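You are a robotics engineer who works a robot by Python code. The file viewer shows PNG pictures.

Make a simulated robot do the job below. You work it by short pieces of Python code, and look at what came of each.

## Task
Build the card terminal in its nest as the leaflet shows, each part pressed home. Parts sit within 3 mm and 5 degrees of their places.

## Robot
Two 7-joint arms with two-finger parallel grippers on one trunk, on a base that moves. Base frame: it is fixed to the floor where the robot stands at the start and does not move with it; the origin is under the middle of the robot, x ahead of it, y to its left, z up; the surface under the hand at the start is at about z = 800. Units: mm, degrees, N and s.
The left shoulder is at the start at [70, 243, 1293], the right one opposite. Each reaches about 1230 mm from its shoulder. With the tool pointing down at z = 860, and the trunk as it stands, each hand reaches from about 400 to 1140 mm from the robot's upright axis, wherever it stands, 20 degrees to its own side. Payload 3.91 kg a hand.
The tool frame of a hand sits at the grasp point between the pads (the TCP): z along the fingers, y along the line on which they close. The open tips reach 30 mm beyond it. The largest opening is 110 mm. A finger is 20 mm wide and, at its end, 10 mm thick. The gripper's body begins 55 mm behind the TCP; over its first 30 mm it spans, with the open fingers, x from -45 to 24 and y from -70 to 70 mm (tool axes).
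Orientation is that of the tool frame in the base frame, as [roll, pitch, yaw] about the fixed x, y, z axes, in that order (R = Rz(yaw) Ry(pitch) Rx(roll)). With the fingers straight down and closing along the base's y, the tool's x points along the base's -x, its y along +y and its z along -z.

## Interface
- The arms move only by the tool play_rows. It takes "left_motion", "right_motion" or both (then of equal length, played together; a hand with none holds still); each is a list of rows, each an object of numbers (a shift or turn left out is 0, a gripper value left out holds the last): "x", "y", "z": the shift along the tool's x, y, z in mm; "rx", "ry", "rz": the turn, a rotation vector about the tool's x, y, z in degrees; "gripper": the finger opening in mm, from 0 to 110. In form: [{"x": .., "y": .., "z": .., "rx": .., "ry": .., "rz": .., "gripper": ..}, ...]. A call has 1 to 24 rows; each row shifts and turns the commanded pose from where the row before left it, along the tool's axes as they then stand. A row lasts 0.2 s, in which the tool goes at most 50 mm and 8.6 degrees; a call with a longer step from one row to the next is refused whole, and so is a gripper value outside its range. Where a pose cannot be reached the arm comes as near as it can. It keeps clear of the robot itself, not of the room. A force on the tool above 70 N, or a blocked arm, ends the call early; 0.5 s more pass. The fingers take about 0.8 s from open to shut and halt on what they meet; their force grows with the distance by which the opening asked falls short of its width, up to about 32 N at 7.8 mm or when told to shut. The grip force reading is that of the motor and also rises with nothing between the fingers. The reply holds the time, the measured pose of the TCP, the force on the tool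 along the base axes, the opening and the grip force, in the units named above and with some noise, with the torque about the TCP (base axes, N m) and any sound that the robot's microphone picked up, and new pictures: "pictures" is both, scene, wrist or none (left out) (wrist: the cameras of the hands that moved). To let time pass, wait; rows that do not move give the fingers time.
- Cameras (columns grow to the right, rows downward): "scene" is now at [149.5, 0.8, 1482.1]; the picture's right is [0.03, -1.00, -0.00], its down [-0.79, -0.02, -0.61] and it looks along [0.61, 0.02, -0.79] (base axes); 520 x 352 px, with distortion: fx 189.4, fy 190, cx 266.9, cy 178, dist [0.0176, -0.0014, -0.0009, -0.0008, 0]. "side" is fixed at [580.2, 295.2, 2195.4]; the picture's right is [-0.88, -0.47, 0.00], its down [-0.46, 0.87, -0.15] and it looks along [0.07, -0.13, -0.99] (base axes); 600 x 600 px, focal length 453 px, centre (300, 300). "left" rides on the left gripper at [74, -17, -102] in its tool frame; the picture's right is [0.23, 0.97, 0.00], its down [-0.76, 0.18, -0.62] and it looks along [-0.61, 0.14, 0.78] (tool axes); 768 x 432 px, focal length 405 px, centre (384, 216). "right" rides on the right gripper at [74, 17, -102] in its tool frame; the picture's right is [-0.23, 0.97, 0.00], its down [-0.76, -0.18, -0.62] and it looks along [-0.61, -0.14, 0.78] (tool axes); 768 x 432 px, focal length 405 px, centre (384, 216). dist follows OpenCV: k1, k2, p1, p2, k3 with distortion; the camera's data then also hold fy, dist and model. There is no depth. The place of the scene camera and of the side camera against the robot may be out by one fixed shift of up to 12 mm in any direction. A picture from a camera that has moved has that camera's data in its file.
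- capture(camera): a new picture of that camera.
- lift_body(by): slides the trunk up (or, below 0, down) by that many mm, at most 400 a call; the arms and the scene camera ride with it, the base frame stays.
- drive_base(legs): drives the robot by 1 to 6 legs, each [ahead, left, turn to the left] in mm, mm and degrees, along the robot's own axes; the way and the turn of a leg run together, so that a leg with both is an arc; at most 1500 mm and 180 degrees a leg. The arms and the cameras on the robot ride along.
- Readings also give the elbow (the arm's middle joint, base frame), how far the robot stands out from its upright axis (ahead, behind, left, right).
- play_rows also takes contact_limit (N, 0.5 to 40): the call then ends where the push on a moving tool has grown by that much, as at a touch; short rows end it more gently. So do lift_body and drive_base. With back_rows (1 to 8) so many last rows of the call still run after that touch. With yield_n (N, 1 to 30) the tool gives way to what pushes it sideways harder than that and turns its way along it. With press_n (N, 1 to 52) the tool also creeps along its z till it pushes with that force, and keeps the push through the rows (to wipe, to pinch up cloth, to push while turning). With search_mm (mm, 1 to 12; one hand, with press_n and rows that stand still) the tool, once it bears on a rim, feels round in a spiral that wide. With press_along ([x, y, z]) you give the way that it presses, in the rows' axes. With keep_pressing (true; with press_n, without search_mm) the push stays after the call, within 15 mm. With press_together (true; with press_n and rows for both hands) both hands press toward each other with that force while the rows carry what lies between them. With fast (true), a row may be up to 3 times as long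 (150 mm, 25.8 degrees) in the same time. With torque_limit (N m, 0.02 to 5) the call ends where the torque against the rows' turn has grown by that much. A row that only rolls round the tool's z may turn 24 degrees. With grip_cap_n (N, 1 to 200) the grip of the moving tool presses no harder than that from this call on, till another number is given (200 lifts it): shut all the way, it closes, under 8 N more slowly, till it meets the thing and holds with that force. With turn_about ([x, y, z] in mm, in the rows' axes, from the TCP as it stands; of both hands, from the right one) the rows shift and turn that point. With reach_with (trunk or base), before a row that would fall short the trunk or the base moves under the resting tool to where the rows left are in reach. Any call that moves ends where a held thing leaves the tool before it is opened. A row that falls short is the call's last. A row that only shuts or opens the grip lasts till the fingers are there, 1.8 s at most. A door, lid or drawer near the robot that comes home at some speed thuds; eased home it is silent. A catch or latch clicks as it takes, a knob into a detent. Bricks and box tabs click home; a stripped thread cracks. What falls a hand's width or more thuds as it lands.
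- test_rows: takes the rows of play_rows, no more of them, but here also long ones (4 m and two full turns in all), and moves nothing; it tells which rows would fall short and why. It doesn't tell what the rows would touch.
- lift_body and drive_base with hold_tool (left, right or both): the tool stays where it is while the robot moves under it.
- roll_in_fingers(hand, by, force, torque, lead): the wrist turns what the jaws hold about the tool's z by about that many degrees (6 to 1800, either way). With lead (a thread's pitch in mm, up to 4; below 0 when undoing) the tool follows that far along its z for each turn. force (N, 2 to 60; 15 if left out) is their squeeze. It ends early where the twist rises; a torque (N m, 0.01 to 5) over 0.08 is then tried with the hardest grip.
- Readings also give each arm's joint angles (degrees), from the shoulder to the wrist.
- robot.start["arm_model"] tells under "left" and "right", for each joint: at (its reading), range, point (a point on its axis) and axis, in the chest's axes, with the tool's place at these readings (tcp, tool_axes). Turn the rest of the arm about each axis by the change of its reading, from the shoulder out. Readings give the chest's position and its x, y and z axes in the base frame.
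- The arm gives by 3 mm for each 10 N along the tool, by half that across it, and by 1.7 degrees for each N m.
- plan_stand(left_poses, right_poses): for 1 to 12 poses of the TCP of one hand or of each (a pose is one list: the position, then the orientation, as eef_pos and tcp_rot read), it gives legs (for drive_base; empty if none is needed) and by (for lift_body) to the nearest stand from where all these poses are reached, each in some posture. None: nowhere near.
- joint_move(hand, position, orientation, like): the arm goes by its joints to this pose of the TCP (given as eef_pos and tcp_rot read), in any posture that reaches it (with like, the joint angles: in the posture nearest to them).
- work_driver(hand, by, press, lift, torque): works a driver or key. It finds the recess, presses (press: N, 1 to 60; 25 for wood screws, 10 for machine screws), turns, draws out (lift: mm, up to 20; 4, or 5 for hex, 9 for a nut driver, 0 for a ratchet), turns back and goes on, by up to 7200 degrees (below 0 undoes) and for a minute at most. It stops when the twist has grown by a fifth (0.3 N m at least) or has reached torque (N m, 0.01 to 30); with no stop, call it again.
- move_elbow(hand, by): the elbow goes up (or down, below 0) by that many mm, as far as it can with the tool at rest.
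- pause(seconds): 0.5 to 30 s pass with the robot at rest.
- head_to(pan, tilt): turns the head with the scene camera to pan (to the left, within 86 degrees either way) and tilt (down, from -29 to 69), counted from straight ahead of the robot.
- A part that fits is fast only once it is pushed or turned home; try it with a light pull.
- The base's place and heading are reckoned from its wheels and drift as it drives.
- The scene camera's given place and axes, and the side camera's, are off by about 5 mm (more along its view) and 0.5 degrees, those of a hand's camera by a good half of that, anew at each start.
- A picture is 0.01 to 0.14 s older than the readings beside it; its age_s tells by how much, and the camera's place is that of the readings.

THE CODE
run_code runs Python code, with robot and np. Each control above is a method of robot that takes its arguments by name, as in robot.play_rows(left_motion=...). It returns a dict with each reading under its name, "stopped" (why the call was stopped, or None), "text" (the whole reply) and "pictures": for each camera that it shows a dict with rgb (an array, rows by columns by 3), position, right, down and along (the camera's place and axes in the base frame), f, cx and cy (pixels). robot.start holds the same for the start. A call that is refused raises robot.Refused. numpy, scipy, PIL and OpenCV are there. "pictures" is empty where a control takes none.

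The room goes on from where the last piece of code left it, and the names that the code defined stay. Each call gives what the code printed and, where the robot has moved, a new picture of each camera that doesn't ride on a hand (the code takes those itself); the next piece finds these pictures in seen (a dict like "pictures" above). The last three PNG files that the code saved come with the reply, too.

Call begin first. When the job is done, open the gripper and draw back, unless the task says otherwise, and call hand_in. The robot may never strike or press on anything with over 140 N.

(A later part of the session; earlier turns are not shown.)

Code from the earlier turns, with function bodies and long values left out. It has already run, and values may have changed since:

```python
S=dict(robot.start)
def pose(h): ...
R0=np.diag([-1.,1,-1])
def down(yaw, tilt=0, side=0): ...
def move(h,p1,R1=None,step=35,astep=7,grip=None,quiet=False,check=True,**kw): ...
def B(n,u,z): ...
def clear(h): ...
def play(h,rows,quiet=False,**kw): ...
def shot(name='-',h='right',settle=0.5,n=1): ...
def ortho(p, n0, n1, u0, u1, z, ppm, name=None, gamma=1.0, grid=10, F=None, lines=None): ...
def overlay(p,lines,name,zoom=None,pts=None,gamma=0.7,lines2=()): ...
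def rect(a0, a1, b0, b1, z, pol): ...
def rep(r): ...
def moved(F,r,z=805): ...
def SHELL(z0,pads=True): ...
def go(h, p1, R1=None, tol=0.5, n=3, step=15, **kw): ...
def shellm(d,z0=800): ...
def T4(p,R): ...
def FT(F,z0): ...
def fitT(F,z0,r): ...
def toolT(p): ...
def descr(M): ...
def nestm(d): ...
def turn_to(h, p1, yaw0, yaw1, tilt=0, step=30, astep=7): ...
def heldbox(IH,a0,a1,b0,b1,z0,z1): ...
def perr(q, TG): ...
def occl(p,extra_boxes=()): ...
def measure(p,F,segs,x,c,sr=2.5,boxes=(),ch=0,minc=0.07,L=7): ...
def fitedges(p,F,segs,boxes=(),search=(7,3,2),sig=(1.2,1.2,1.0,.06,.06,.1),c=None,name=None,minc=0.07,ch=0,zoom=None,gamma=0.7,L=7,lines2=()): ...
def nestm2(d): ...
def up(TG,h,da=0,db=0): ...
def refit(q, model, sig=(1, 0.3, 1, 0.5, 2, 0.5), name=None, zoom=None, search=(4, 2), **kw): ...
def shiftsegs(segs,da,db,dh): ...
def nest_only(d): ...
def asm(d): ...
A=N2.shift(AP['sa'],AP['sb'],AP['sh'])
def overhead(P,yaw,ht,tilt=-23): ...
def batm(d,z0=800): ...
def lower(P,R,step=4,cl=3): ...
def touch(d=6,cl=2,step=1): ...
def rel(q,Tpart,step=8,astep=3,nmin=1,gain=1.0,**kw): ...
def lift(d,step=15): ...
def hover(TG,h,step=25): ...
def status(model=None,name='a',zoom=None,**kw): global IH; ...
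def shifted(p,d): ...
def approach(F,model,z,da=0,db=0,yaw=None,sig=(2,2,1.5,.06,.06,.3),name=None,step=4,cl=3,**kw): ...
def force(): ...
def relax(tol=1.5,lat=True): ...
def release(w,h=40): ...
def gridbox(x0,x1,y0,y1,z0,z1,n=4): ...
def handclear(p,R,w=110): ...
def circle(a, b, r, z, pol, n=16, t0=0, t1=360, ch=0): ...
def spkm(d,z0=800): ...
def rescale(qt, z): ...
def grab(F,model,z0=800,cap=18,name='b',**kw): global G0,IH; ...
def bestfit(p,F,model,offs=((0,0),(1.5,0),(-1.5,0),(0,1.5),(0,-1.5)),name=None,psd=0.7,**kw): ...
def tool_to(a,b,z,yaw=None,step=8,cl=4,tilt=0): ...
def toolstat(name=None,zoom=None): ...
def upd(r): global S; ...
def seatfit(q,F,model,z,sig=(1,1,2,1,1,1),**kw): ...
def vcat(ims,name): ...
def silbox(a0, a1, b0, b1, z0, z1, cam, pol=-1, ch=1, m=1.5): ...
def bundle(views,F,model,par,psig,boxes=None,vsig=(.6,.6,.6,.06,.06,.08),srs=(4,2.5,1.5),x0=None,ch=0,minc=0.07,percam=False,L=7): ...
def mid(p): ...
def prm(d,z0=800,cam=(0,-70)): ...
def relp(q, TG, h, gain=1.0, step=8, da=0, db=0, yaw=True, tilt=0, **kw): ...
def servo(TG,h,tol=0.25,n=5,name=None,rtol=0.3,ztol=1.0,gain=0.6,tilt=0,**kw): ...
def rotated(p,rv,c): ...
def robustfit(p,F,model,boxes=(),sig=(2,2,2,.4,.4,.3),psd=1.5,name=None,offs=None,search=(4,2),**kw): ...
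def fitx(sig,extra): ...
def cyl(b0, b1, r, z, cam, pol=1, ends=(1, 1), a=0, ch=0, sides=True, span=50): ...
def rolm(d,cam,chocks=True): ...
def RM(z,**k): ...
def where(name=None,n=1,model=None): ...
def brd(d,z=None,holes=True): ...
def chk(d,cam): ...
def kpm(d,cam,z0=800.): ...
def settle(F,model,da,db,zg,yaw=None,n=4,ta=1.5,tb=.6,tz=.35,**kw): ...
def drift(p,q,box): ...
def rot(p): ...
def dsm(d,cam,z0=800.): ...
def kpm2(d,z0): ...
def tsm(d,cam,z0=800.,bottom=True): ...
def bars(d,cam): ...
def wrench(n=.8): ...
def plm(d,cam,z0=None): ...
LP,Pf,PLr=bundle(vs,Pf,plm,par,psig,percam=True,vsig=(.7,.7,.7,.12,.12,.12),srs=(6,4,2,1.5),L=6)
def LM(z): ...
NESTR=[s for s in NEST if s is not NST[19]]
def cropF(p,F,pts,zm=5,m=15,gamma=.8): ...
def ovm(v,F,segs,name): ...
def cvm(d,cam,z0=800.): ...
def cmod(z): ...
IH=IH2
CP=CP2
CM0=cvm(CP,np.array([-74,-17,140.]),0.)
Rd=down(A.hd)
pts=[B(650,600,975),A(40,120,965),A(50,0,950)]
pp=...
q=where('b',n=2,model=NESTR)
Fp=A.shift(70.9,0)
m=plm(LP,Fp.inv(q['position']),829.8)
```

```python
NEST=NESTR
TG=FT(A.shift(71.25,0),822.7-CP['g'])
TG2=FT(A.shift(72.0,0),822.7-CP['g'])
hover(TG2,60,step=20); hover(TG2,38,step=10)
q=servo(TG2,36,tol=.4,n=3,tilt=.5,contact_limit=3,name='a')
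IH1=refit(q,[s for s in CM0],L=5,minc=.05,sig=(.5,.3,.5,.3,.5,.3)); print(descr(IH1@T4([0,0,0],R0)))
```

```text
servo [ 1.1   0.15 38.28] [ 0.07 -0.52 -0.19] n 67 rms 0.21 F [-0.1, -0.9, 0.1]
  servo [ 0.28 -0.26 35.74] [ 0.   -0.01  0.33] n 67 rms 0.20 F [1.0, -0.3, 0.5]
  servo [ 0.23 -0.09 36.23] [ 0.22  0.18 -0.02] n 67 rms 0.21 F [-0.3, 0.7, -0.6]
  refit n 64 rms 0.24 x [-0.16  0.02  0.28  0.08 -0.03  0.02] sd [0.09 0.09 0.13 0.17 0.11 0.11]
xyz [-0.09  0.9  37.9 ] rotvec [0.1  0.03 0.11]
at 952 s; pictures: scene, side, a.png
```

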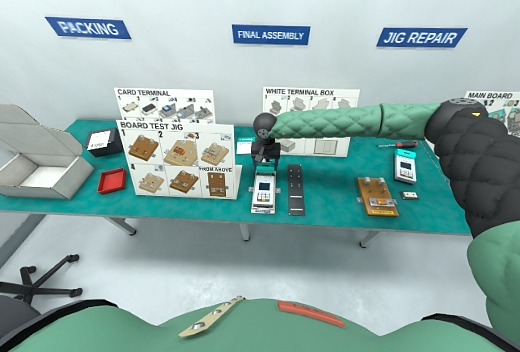

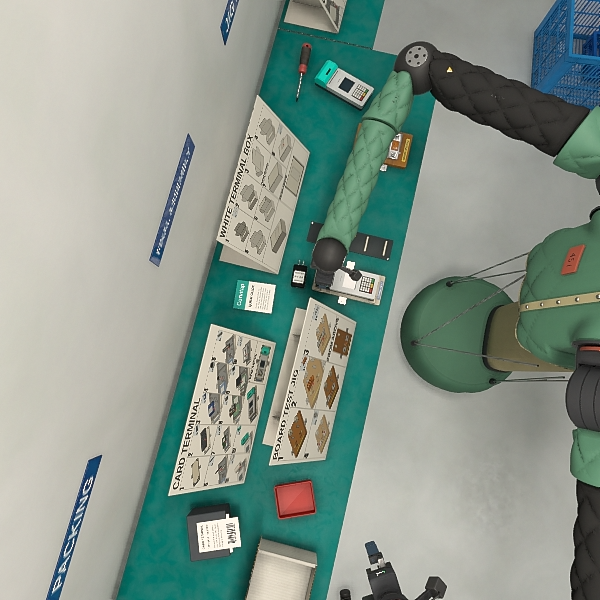

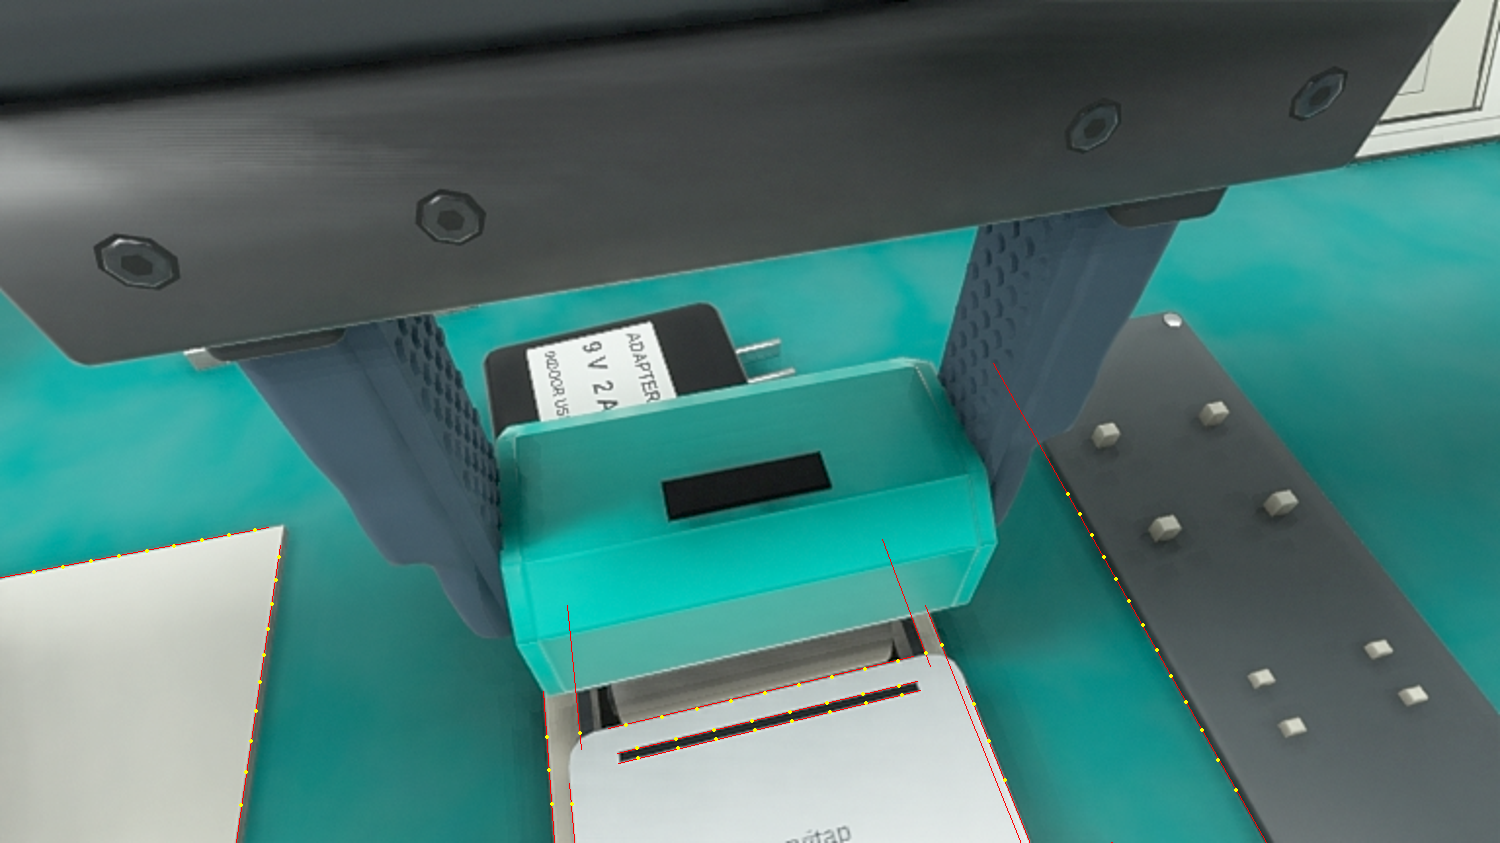

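```python
HB=[heldbox(IH,-22.2,22.2,-38.6,38.6,5.3,27),heldbox(IH,-13,12,-38.6,38.6,27,35.5)]
r=relp(q,TG2,26,gain=.6,step=3,contact_limit=3); print(r['stopped'])
q=servo(TG2,20,tol=.3,n=4,tilt=.5,contact_limit=3,step=2,name='a')
overlay(q,[],'b',(250,20,530,200))
```

```text
None
  servo [-0.51 -0.21 25.6 ] [0.21 0.1  0.01] n 68 rms 0.22 F [-0.4, -0.4, 0.6]
  servo [-1.55 -0.3  19.11] [ 0.21  0.15 -0.03] n 58 rms 0.22 F [-0.7, 0.4, -1.0]
  servo [ 0.1  -0.09 19.94] [ 0.23  0.12 -0.01] n 65 rms 0.23 F [-0.4, -0.4, 0.0]
at 956 s; pictures: scene, side, a.png, b.png
```

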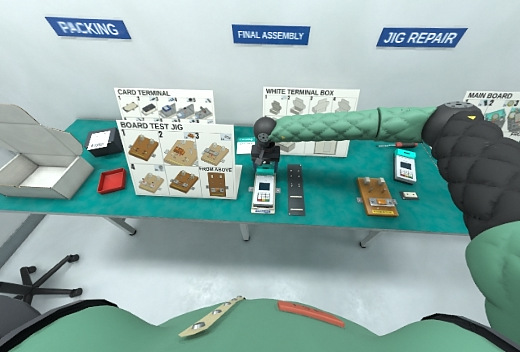

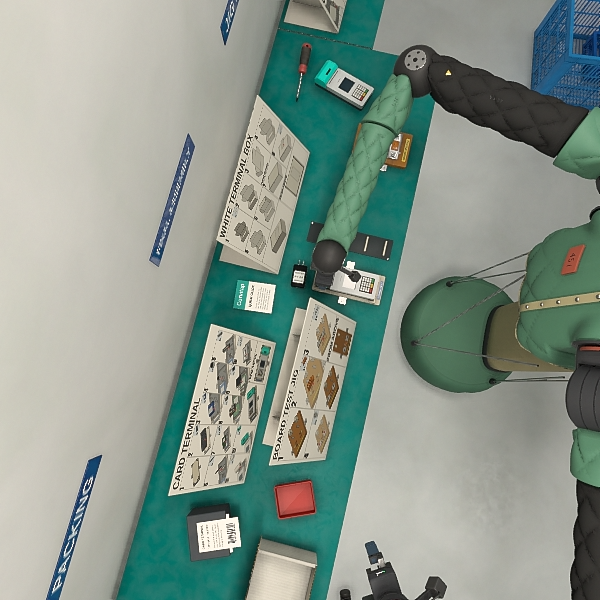

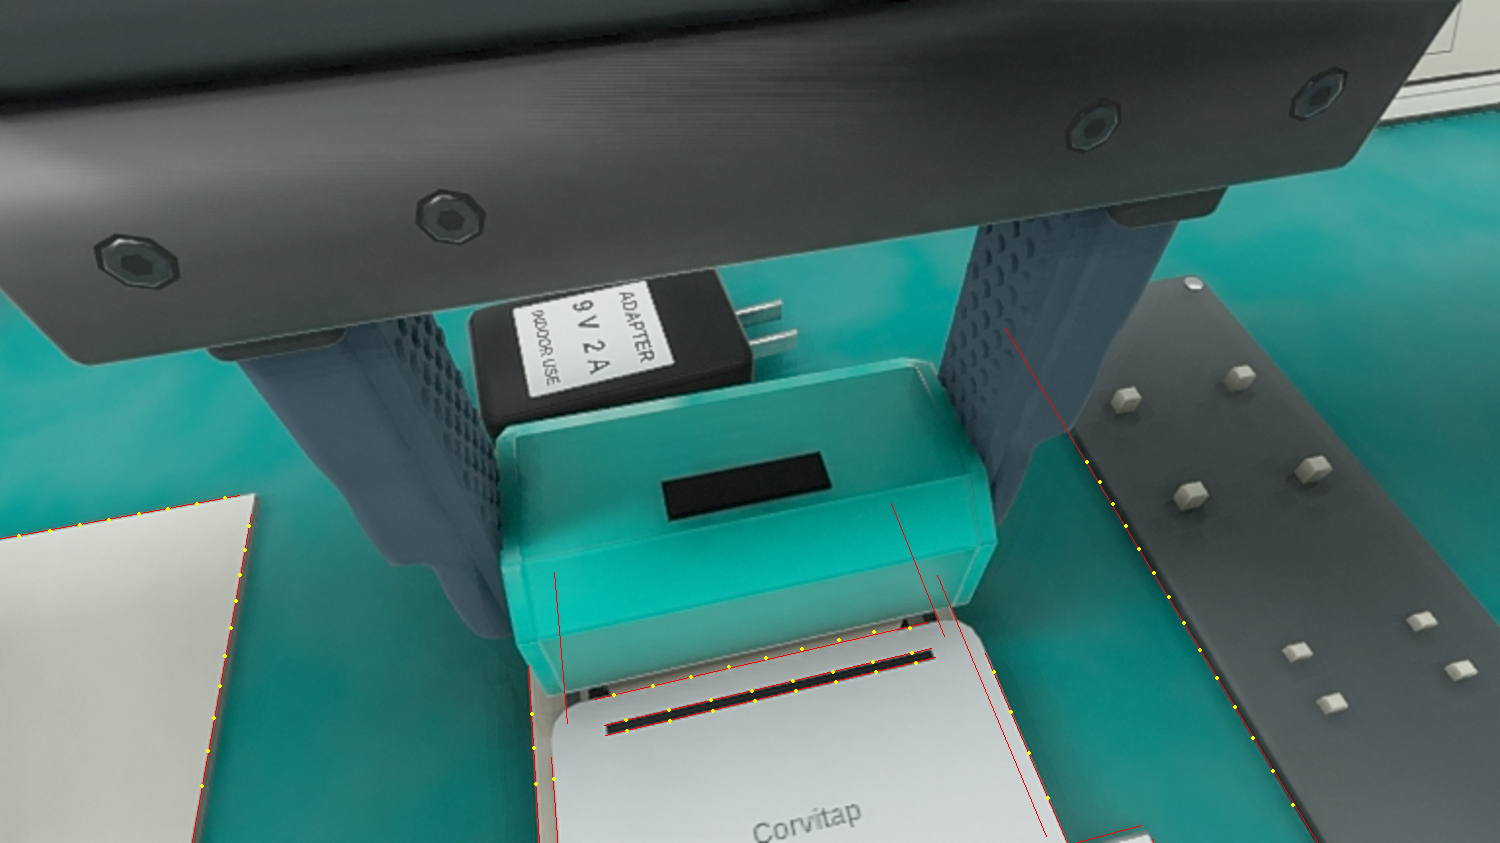

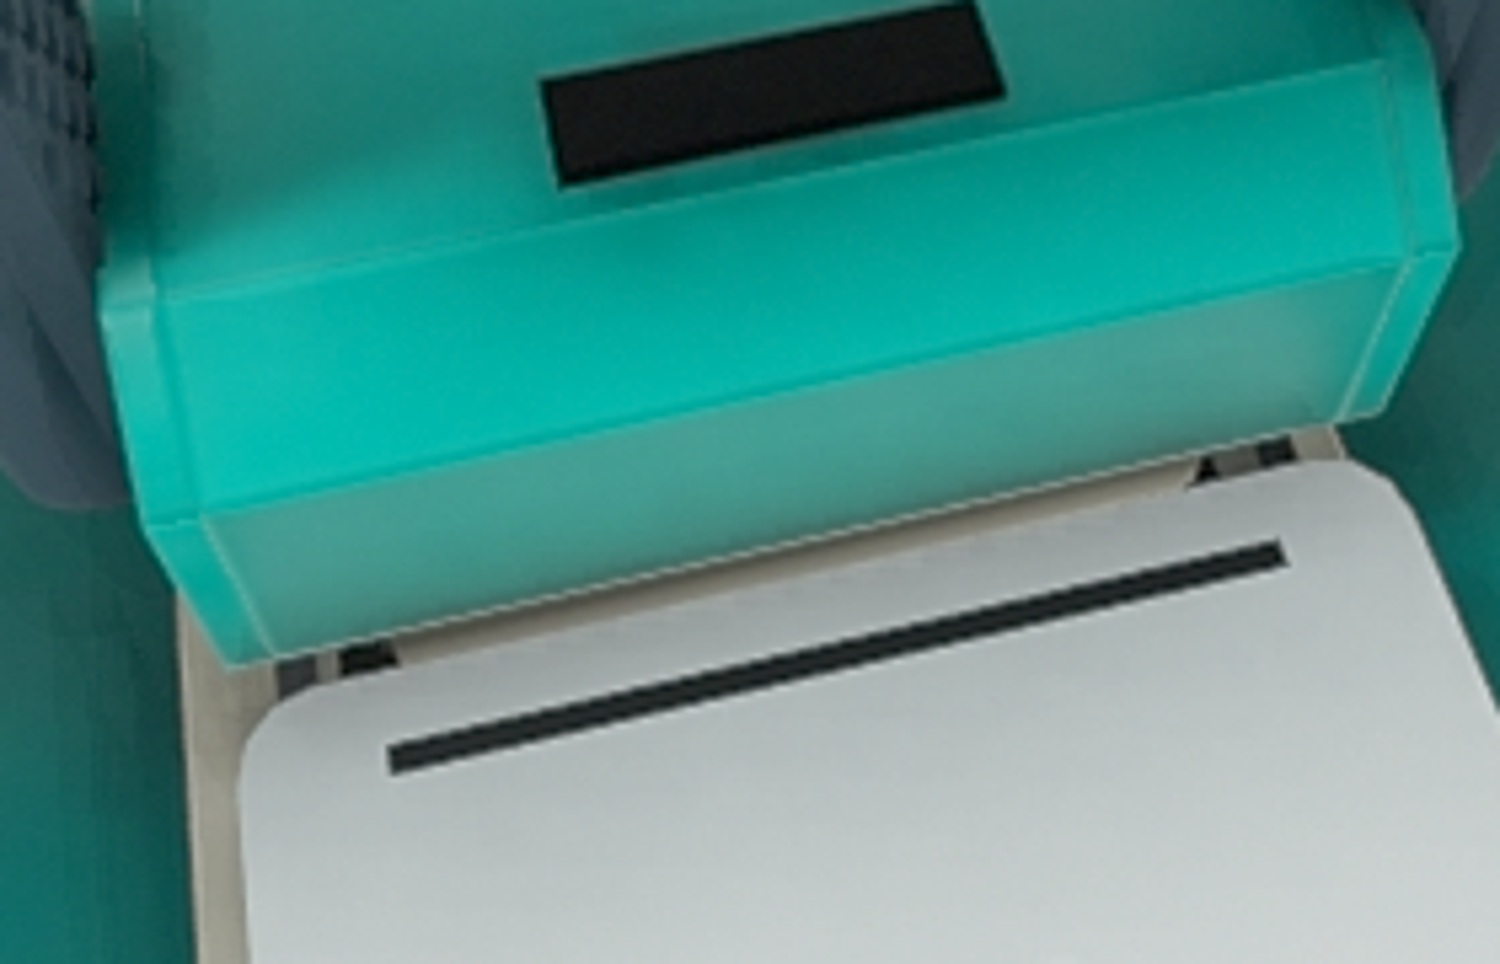

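```python
r=relp(q,TG2,14,gain=.6,step=1.2,da=.5,contact_limit=2.5); print(r['stopped'],S['right_ft_force'])
q=status(None,'a',(250,20,530,200)); print(q['fit']['n'],q['fit']['rms'])
```

```text
None [-0.1, 0.8, 0.3]
STATUS part [ 0.53 -0.51 14.09] [ 0.23  0.16 -0.01] F [-1.07  0.15 -0.5 ] M [0.01, -0.03, 0.02] w 75.2
58 0.2397977403842844
at 959 s; pictures: scene, side, a.png
```

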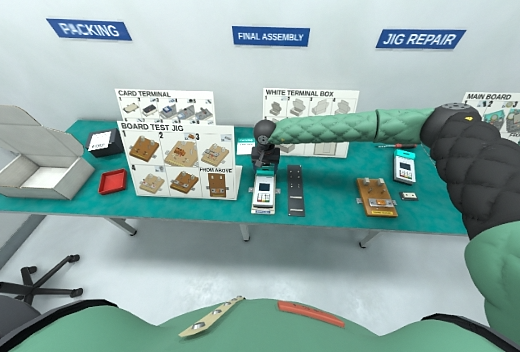

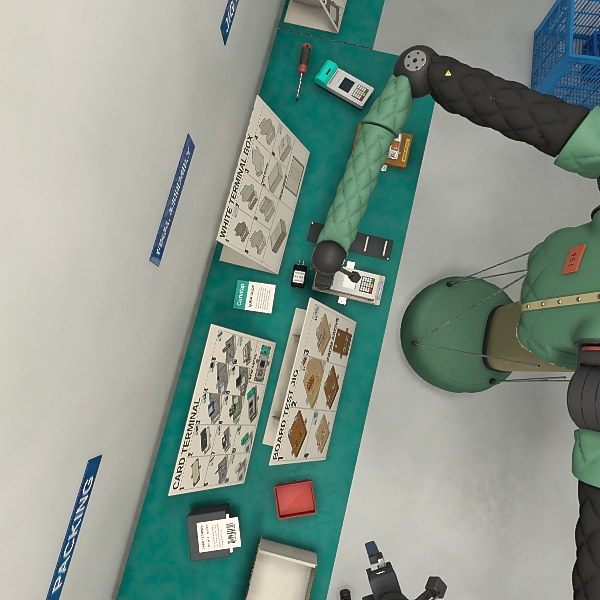

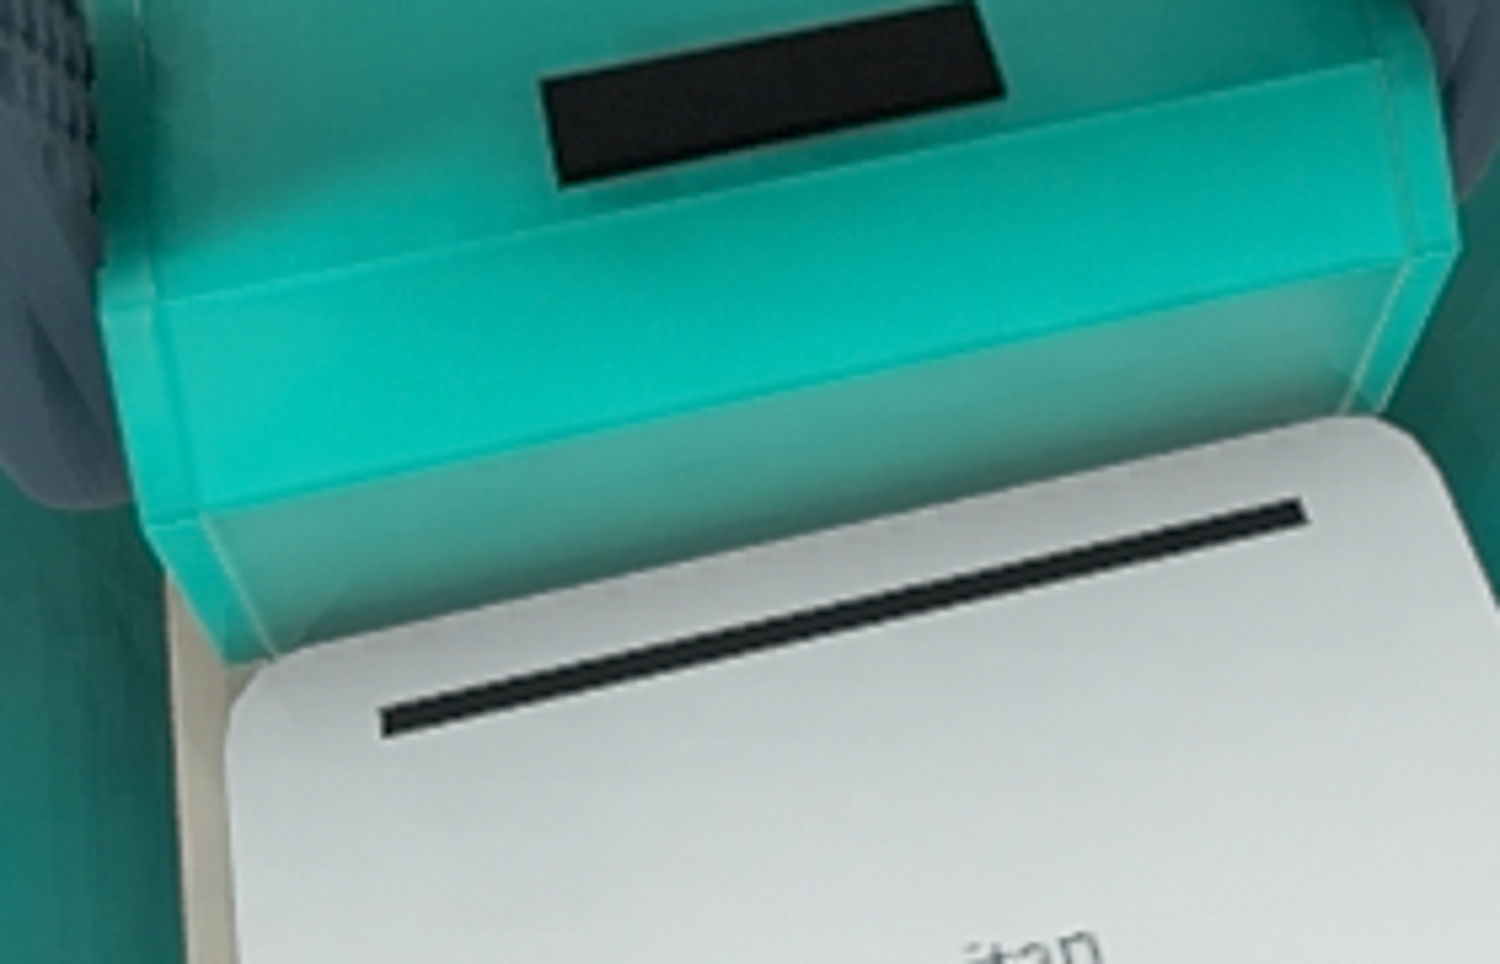

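```python
q=servo(up(TG,0,.1,0),7.5,tol=.22,n=5,tilt=.5,contact_limit=3,step=1.5,name='a')
q=status(None,'b',(250,20,530,200)); print(force())
```

```text
servo [ 0.54 -0.49 14.06] [ 0.21  0.15 -0.02] n 58 rms 0.24 F [0.4, -0.4, -0.6]
  servo [0.   1.19 7.31] [0.22 0.14 0.01] n 57 rms 0.25 F [-0.5, -0.1, 0.3]
  servo [0.08 0.43 6.91] [-0.31 -0.35  0.01] n 57 rms 0.24 F [-0.2, -0.1, -0.3]
  servo [1.03 0.35 7.31] [ 0.13 -0.24  0.01] n 57 rms 0.27 F [0.3, 0.2, -0.3]
  servo [ 0.78 -0.5   7.93] [0.07 0.34 0.01] n 57 rms 0.28 F [-0.7, 1.2, 0.7]
  servo [-0.03 -0.29  7.4 ] [ 0.03 -0.12  0.  ] n 57 rms 0.24 F [0.4, -0.4, 0.5]
STATUS part [-0.02 -0.33  7.45] [ 0.04 -0.12  0.  ] F [ 0.12 -0.07 -0.3 ] M [0.02, 0.02, 0.02] w 75.2
[-0.2 -0.4 -0.6]
at 966 s; pictures: scene, side, a.png, b.png
```

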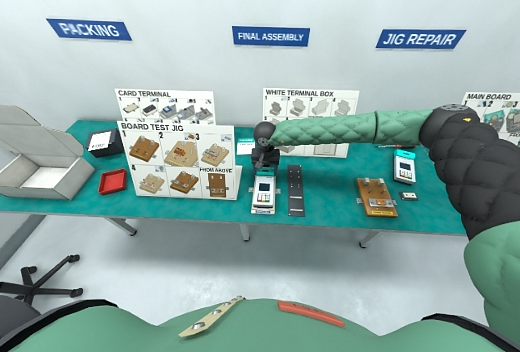

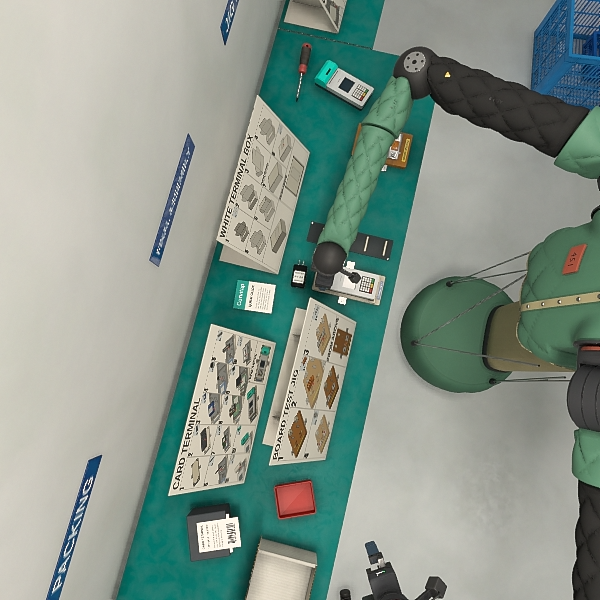

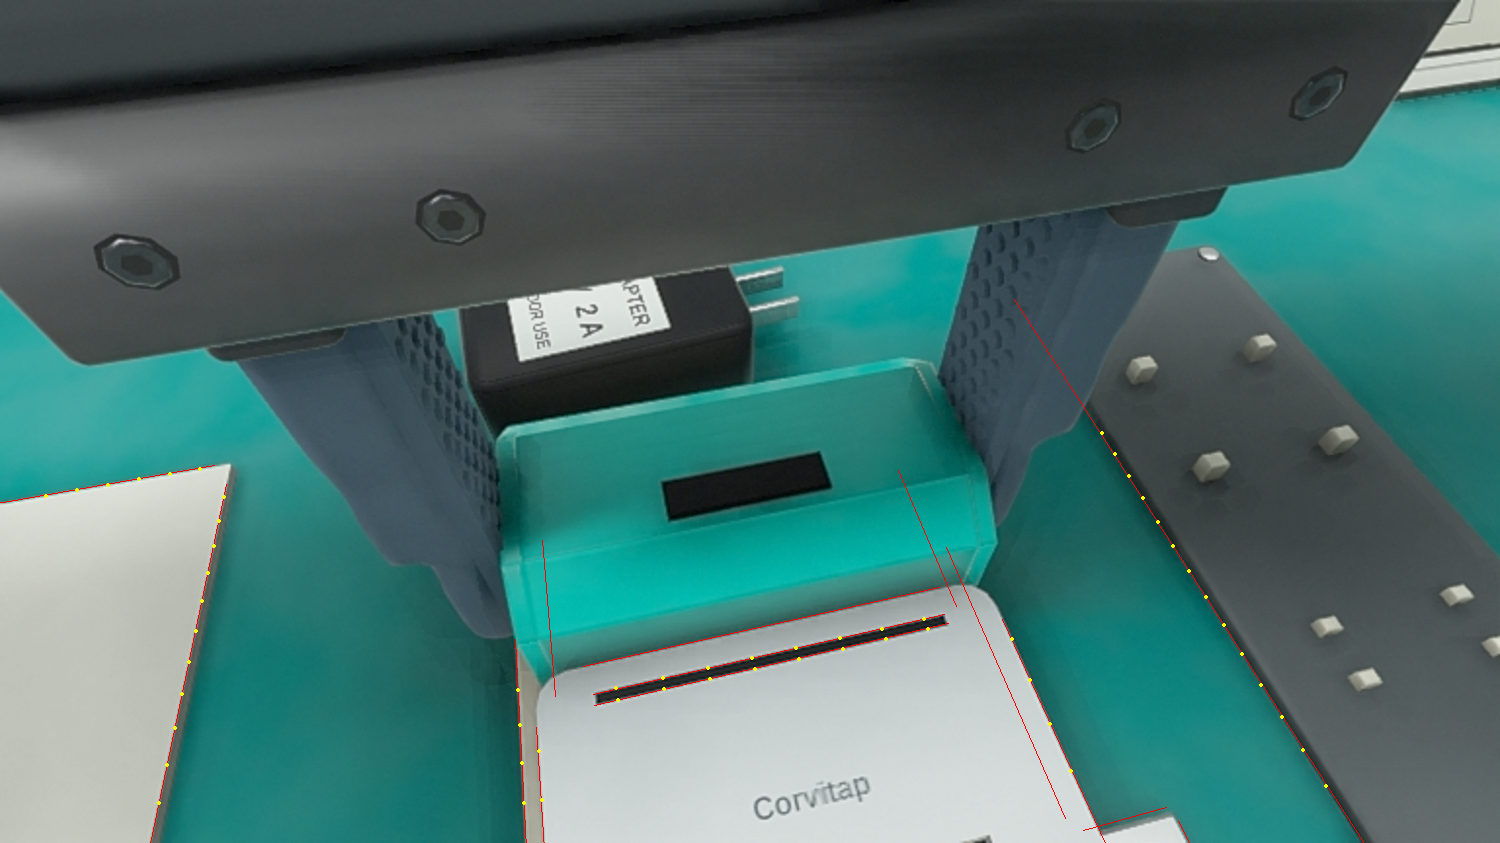

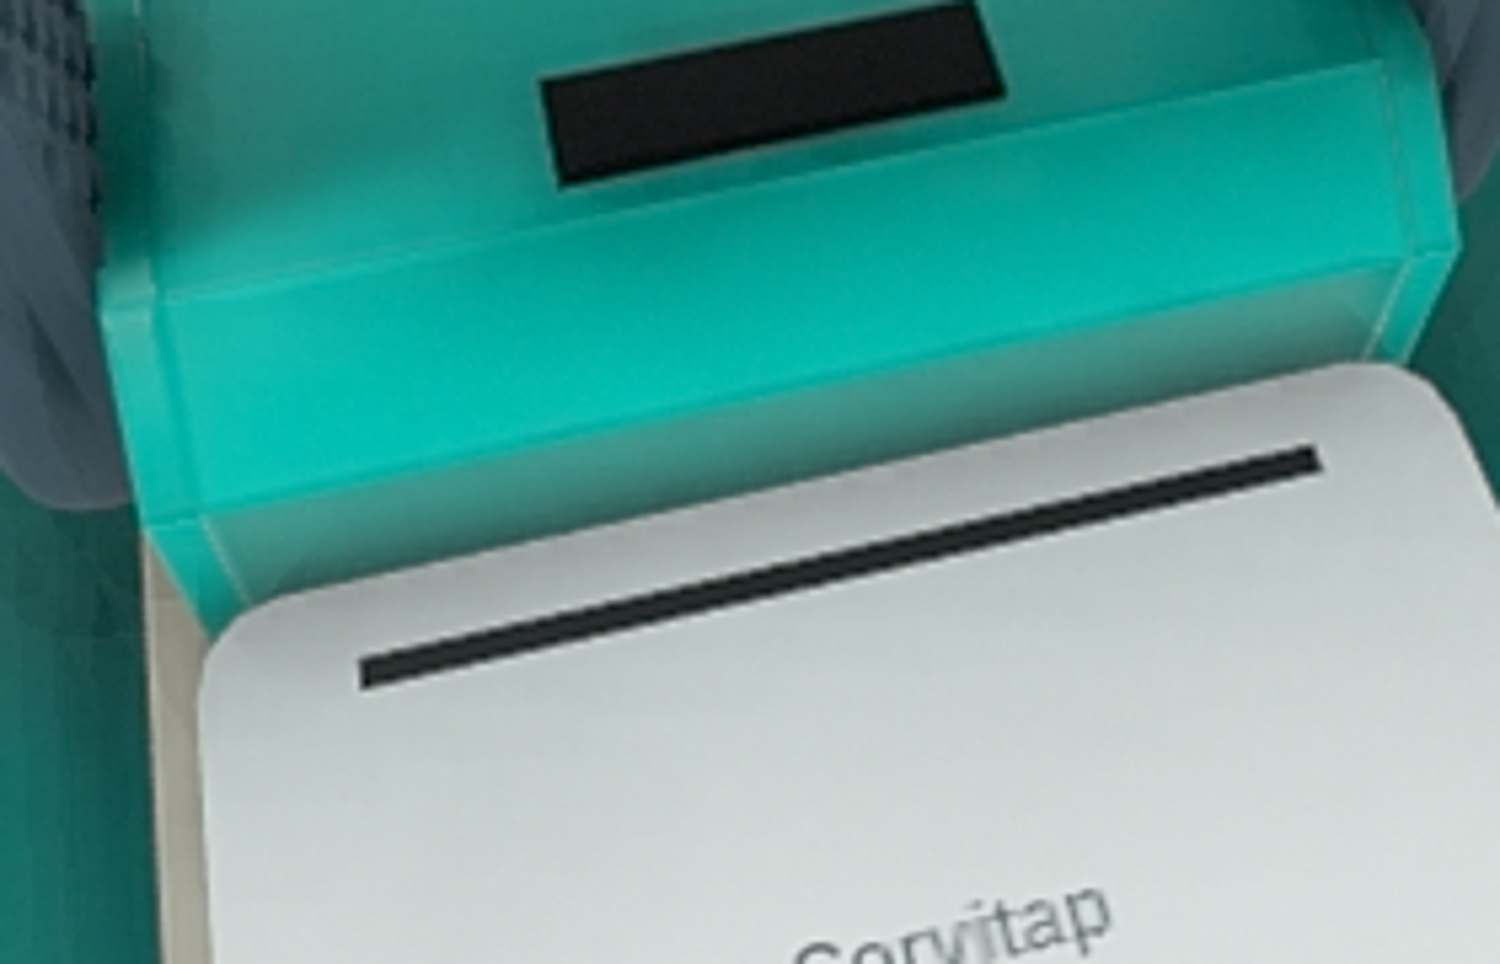

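```python
r=relp(q,TG,-2,gain=.6,step=.8,contact_limit=4); print(r['stopped'],r['text'][-400:])
q=status(None,'b',(250,20,530,200)); print(force())
```

```text
>> stopped in row 10 (right hand): the force on the tool changed by as much as was asked; the commanded pose now lies on the row's line, as far along as the tool got
stopped in row 10 (right hand): the force on the tool changed by as much as was asked; the commanded pose now lies on the row's line, as far along as the tool got obot x, y, heading: [5.4, -202.0, 14.8]
stands out: [726.0, 270.0, 856.0, 524.0]
chest position: [14.6, -196.6, 1299.4]
chest axes: [[0.9665, 0.2568, -0.0068], [-0.2568, 0.9665, -0.004], [0.0055, 0.0056, 1.0]]
head pan, tilt: [1.5, 52.0]
stopped in row 10 (right hand): the force on the tool changed by as much as was asked; the commanded pose now lies on the row's line, as far along as the tool got
STATUS part [ 0.53 -0.    0.98] [ 0.04 -0.09  0.03] F [-0.34  0.53  1.8 ] M [-0.03, -0.02, 0.03] w 75.2
[-0.7  0.6  2.7]
at 970 s; pictures: scene, side, b.png
```

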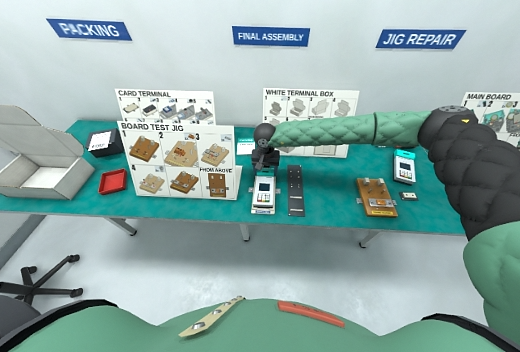

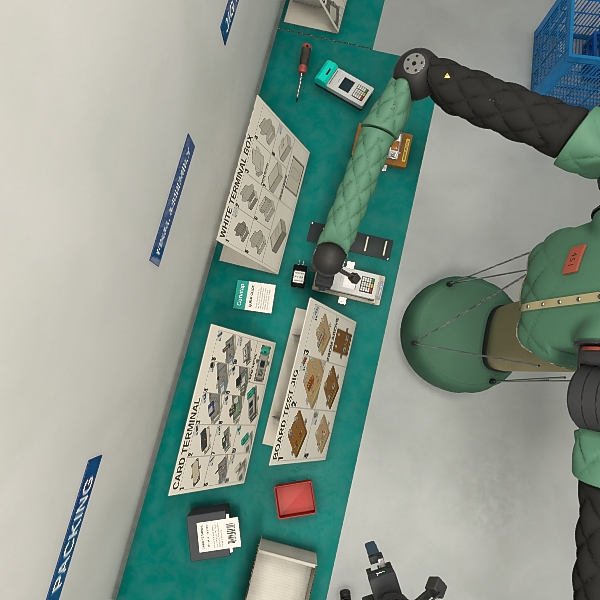

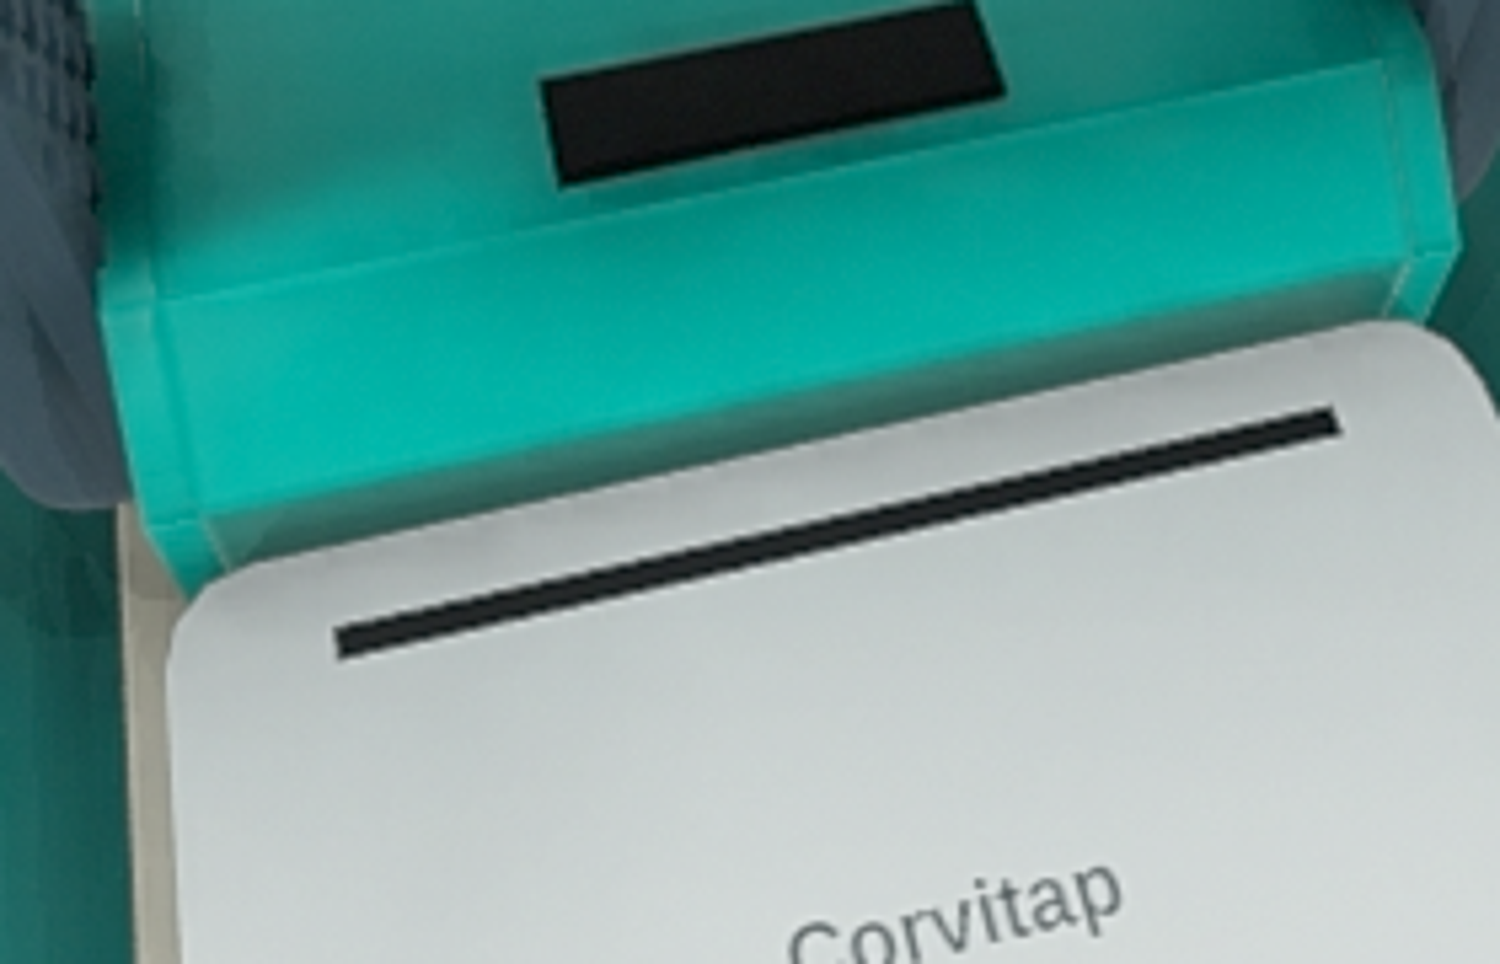

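```python
r=play('right',[dict()]*8,quiet=True,press_n=6); print(r['text'][:900])
q=status(None,'b',(250,20,530,200)); print(force())
```

```text
time: 971.6
left_eef_pos: [258.1, 568.7, 1261.8]
left_tcp_rot: [179.9, 0.1, -135.2]
left_ft_force: [0.4, -0.4, 0.4]
left_mean force: [-0.21, 0.0, -0.08]
left_moment: [-0.03, 0.02, 0.03]
left_grip_width: 110.2
left_grip_force: 0.1
left_joint angles: [123.5, 104.1, -98.0, 119.9, 95.3, -115.0, 47.5]
left_elbow: [-201.8, 545.2, 1243.9]
right_eef_pos: [651.6, -2.0, 855.4]
right_tcp_rot: [-180.0, 0.2, -165.8]
right_ft_force: [-0.3, -1.3, 6.3]
right_mean force: [0.57, -0.81, 5.33]
right_moment: [0.01, -0.09, -0.02]
right_grip_width: 75.2
right_grip_force: 25.2
right_joint angles: [76.5, 26.1, -101.1, 103.9, -106.6, 76.5, -98.4]
right_elbow: [658.6, -493.2, 1174.8]
right joints allow a turn about the tool's z of: [290.0, -70.0]
trunk travel left (down, up): [-744.0, 196.0]
robot x, y, heading: [5.3, -202.0, 14.8]
stands out: [725.0, 270.0, 856.0, 524.0]
chest position: [14.1, -197.0, 1299.4]
che
STATUS part [ 0.35 -0.46  0.85] [ 0.05 -0.2   0.  ] F [-0.34  1.36  6.7 ] M [-0.03, -0.08, 0.0] w 75.2
[-0.4 -1.7  6.7]
at 973 s; pictures: scene, side, b.png
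```

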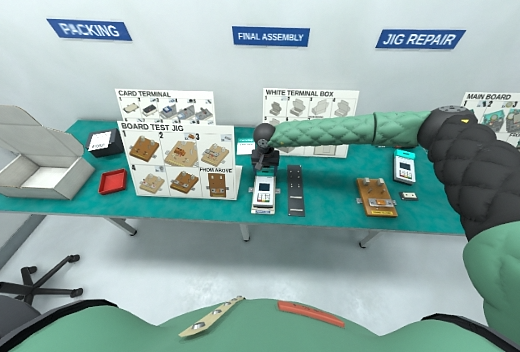

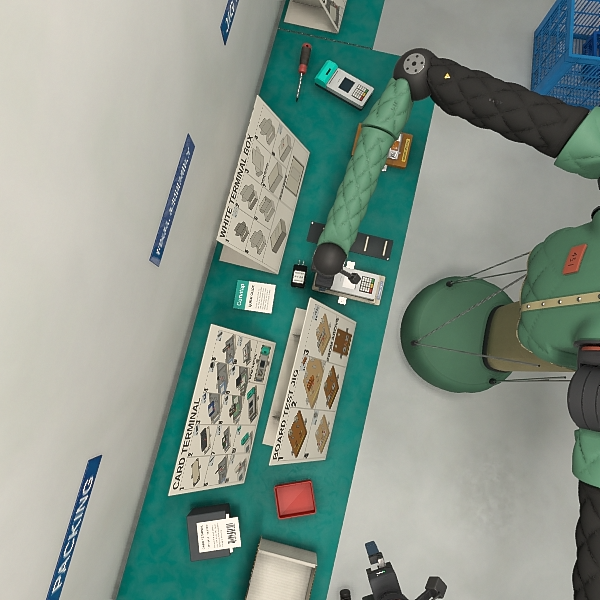

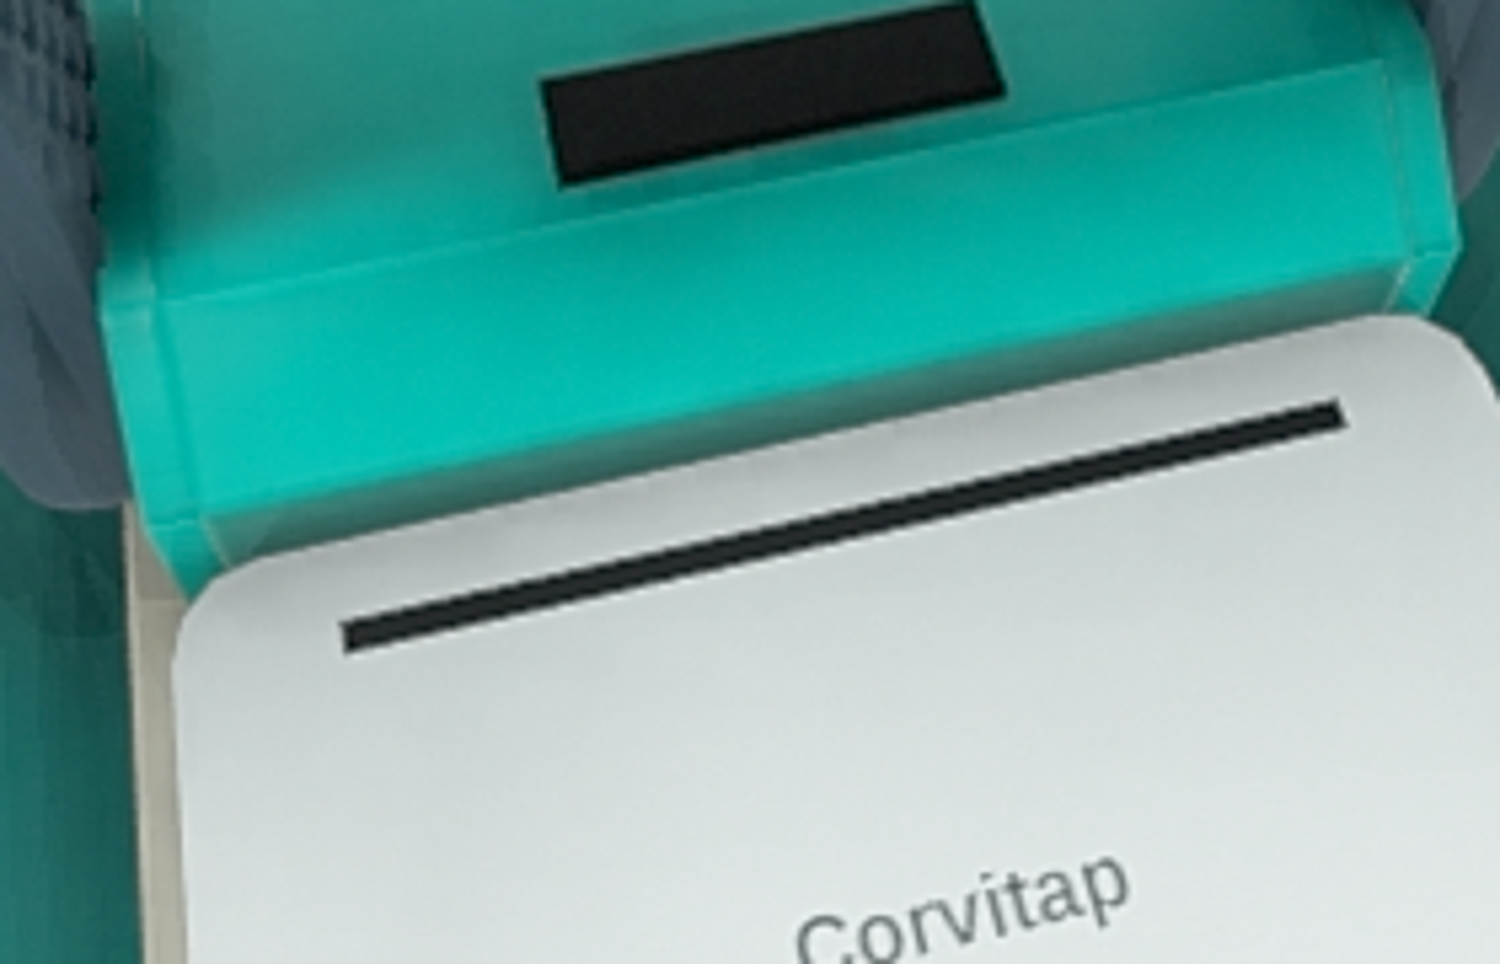

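```python
r=play('right',[dict()]*8,quiet=True,press_n=12); print([l for l in r['text'].split('\n') if 'sound' in l.lower() or 'heard' in l.lower() or 'snap' in l.lower() or 'click' in l.lower()])
q=status(None,'b',(250,20,530,200)); print(force(),wrench())
```

```text
** t=974.4 heard: snap
  >> heard: snap
['heard: snap']
STATUS part [ 1.53 -0.7   0.62] [ 0.01 -0.06  0.29] F [-2.57  1.63 10.3 ] M [0.0, -0.06, 0.0] w 75.2
  F(a,b,z) [-1.14  0.44 11.6 ] bears at (a,b) from TCP [8.79 4.65]
[-1.6 -0.7 10.9] None
at 976 s; pictures: scene, side, b.png
```

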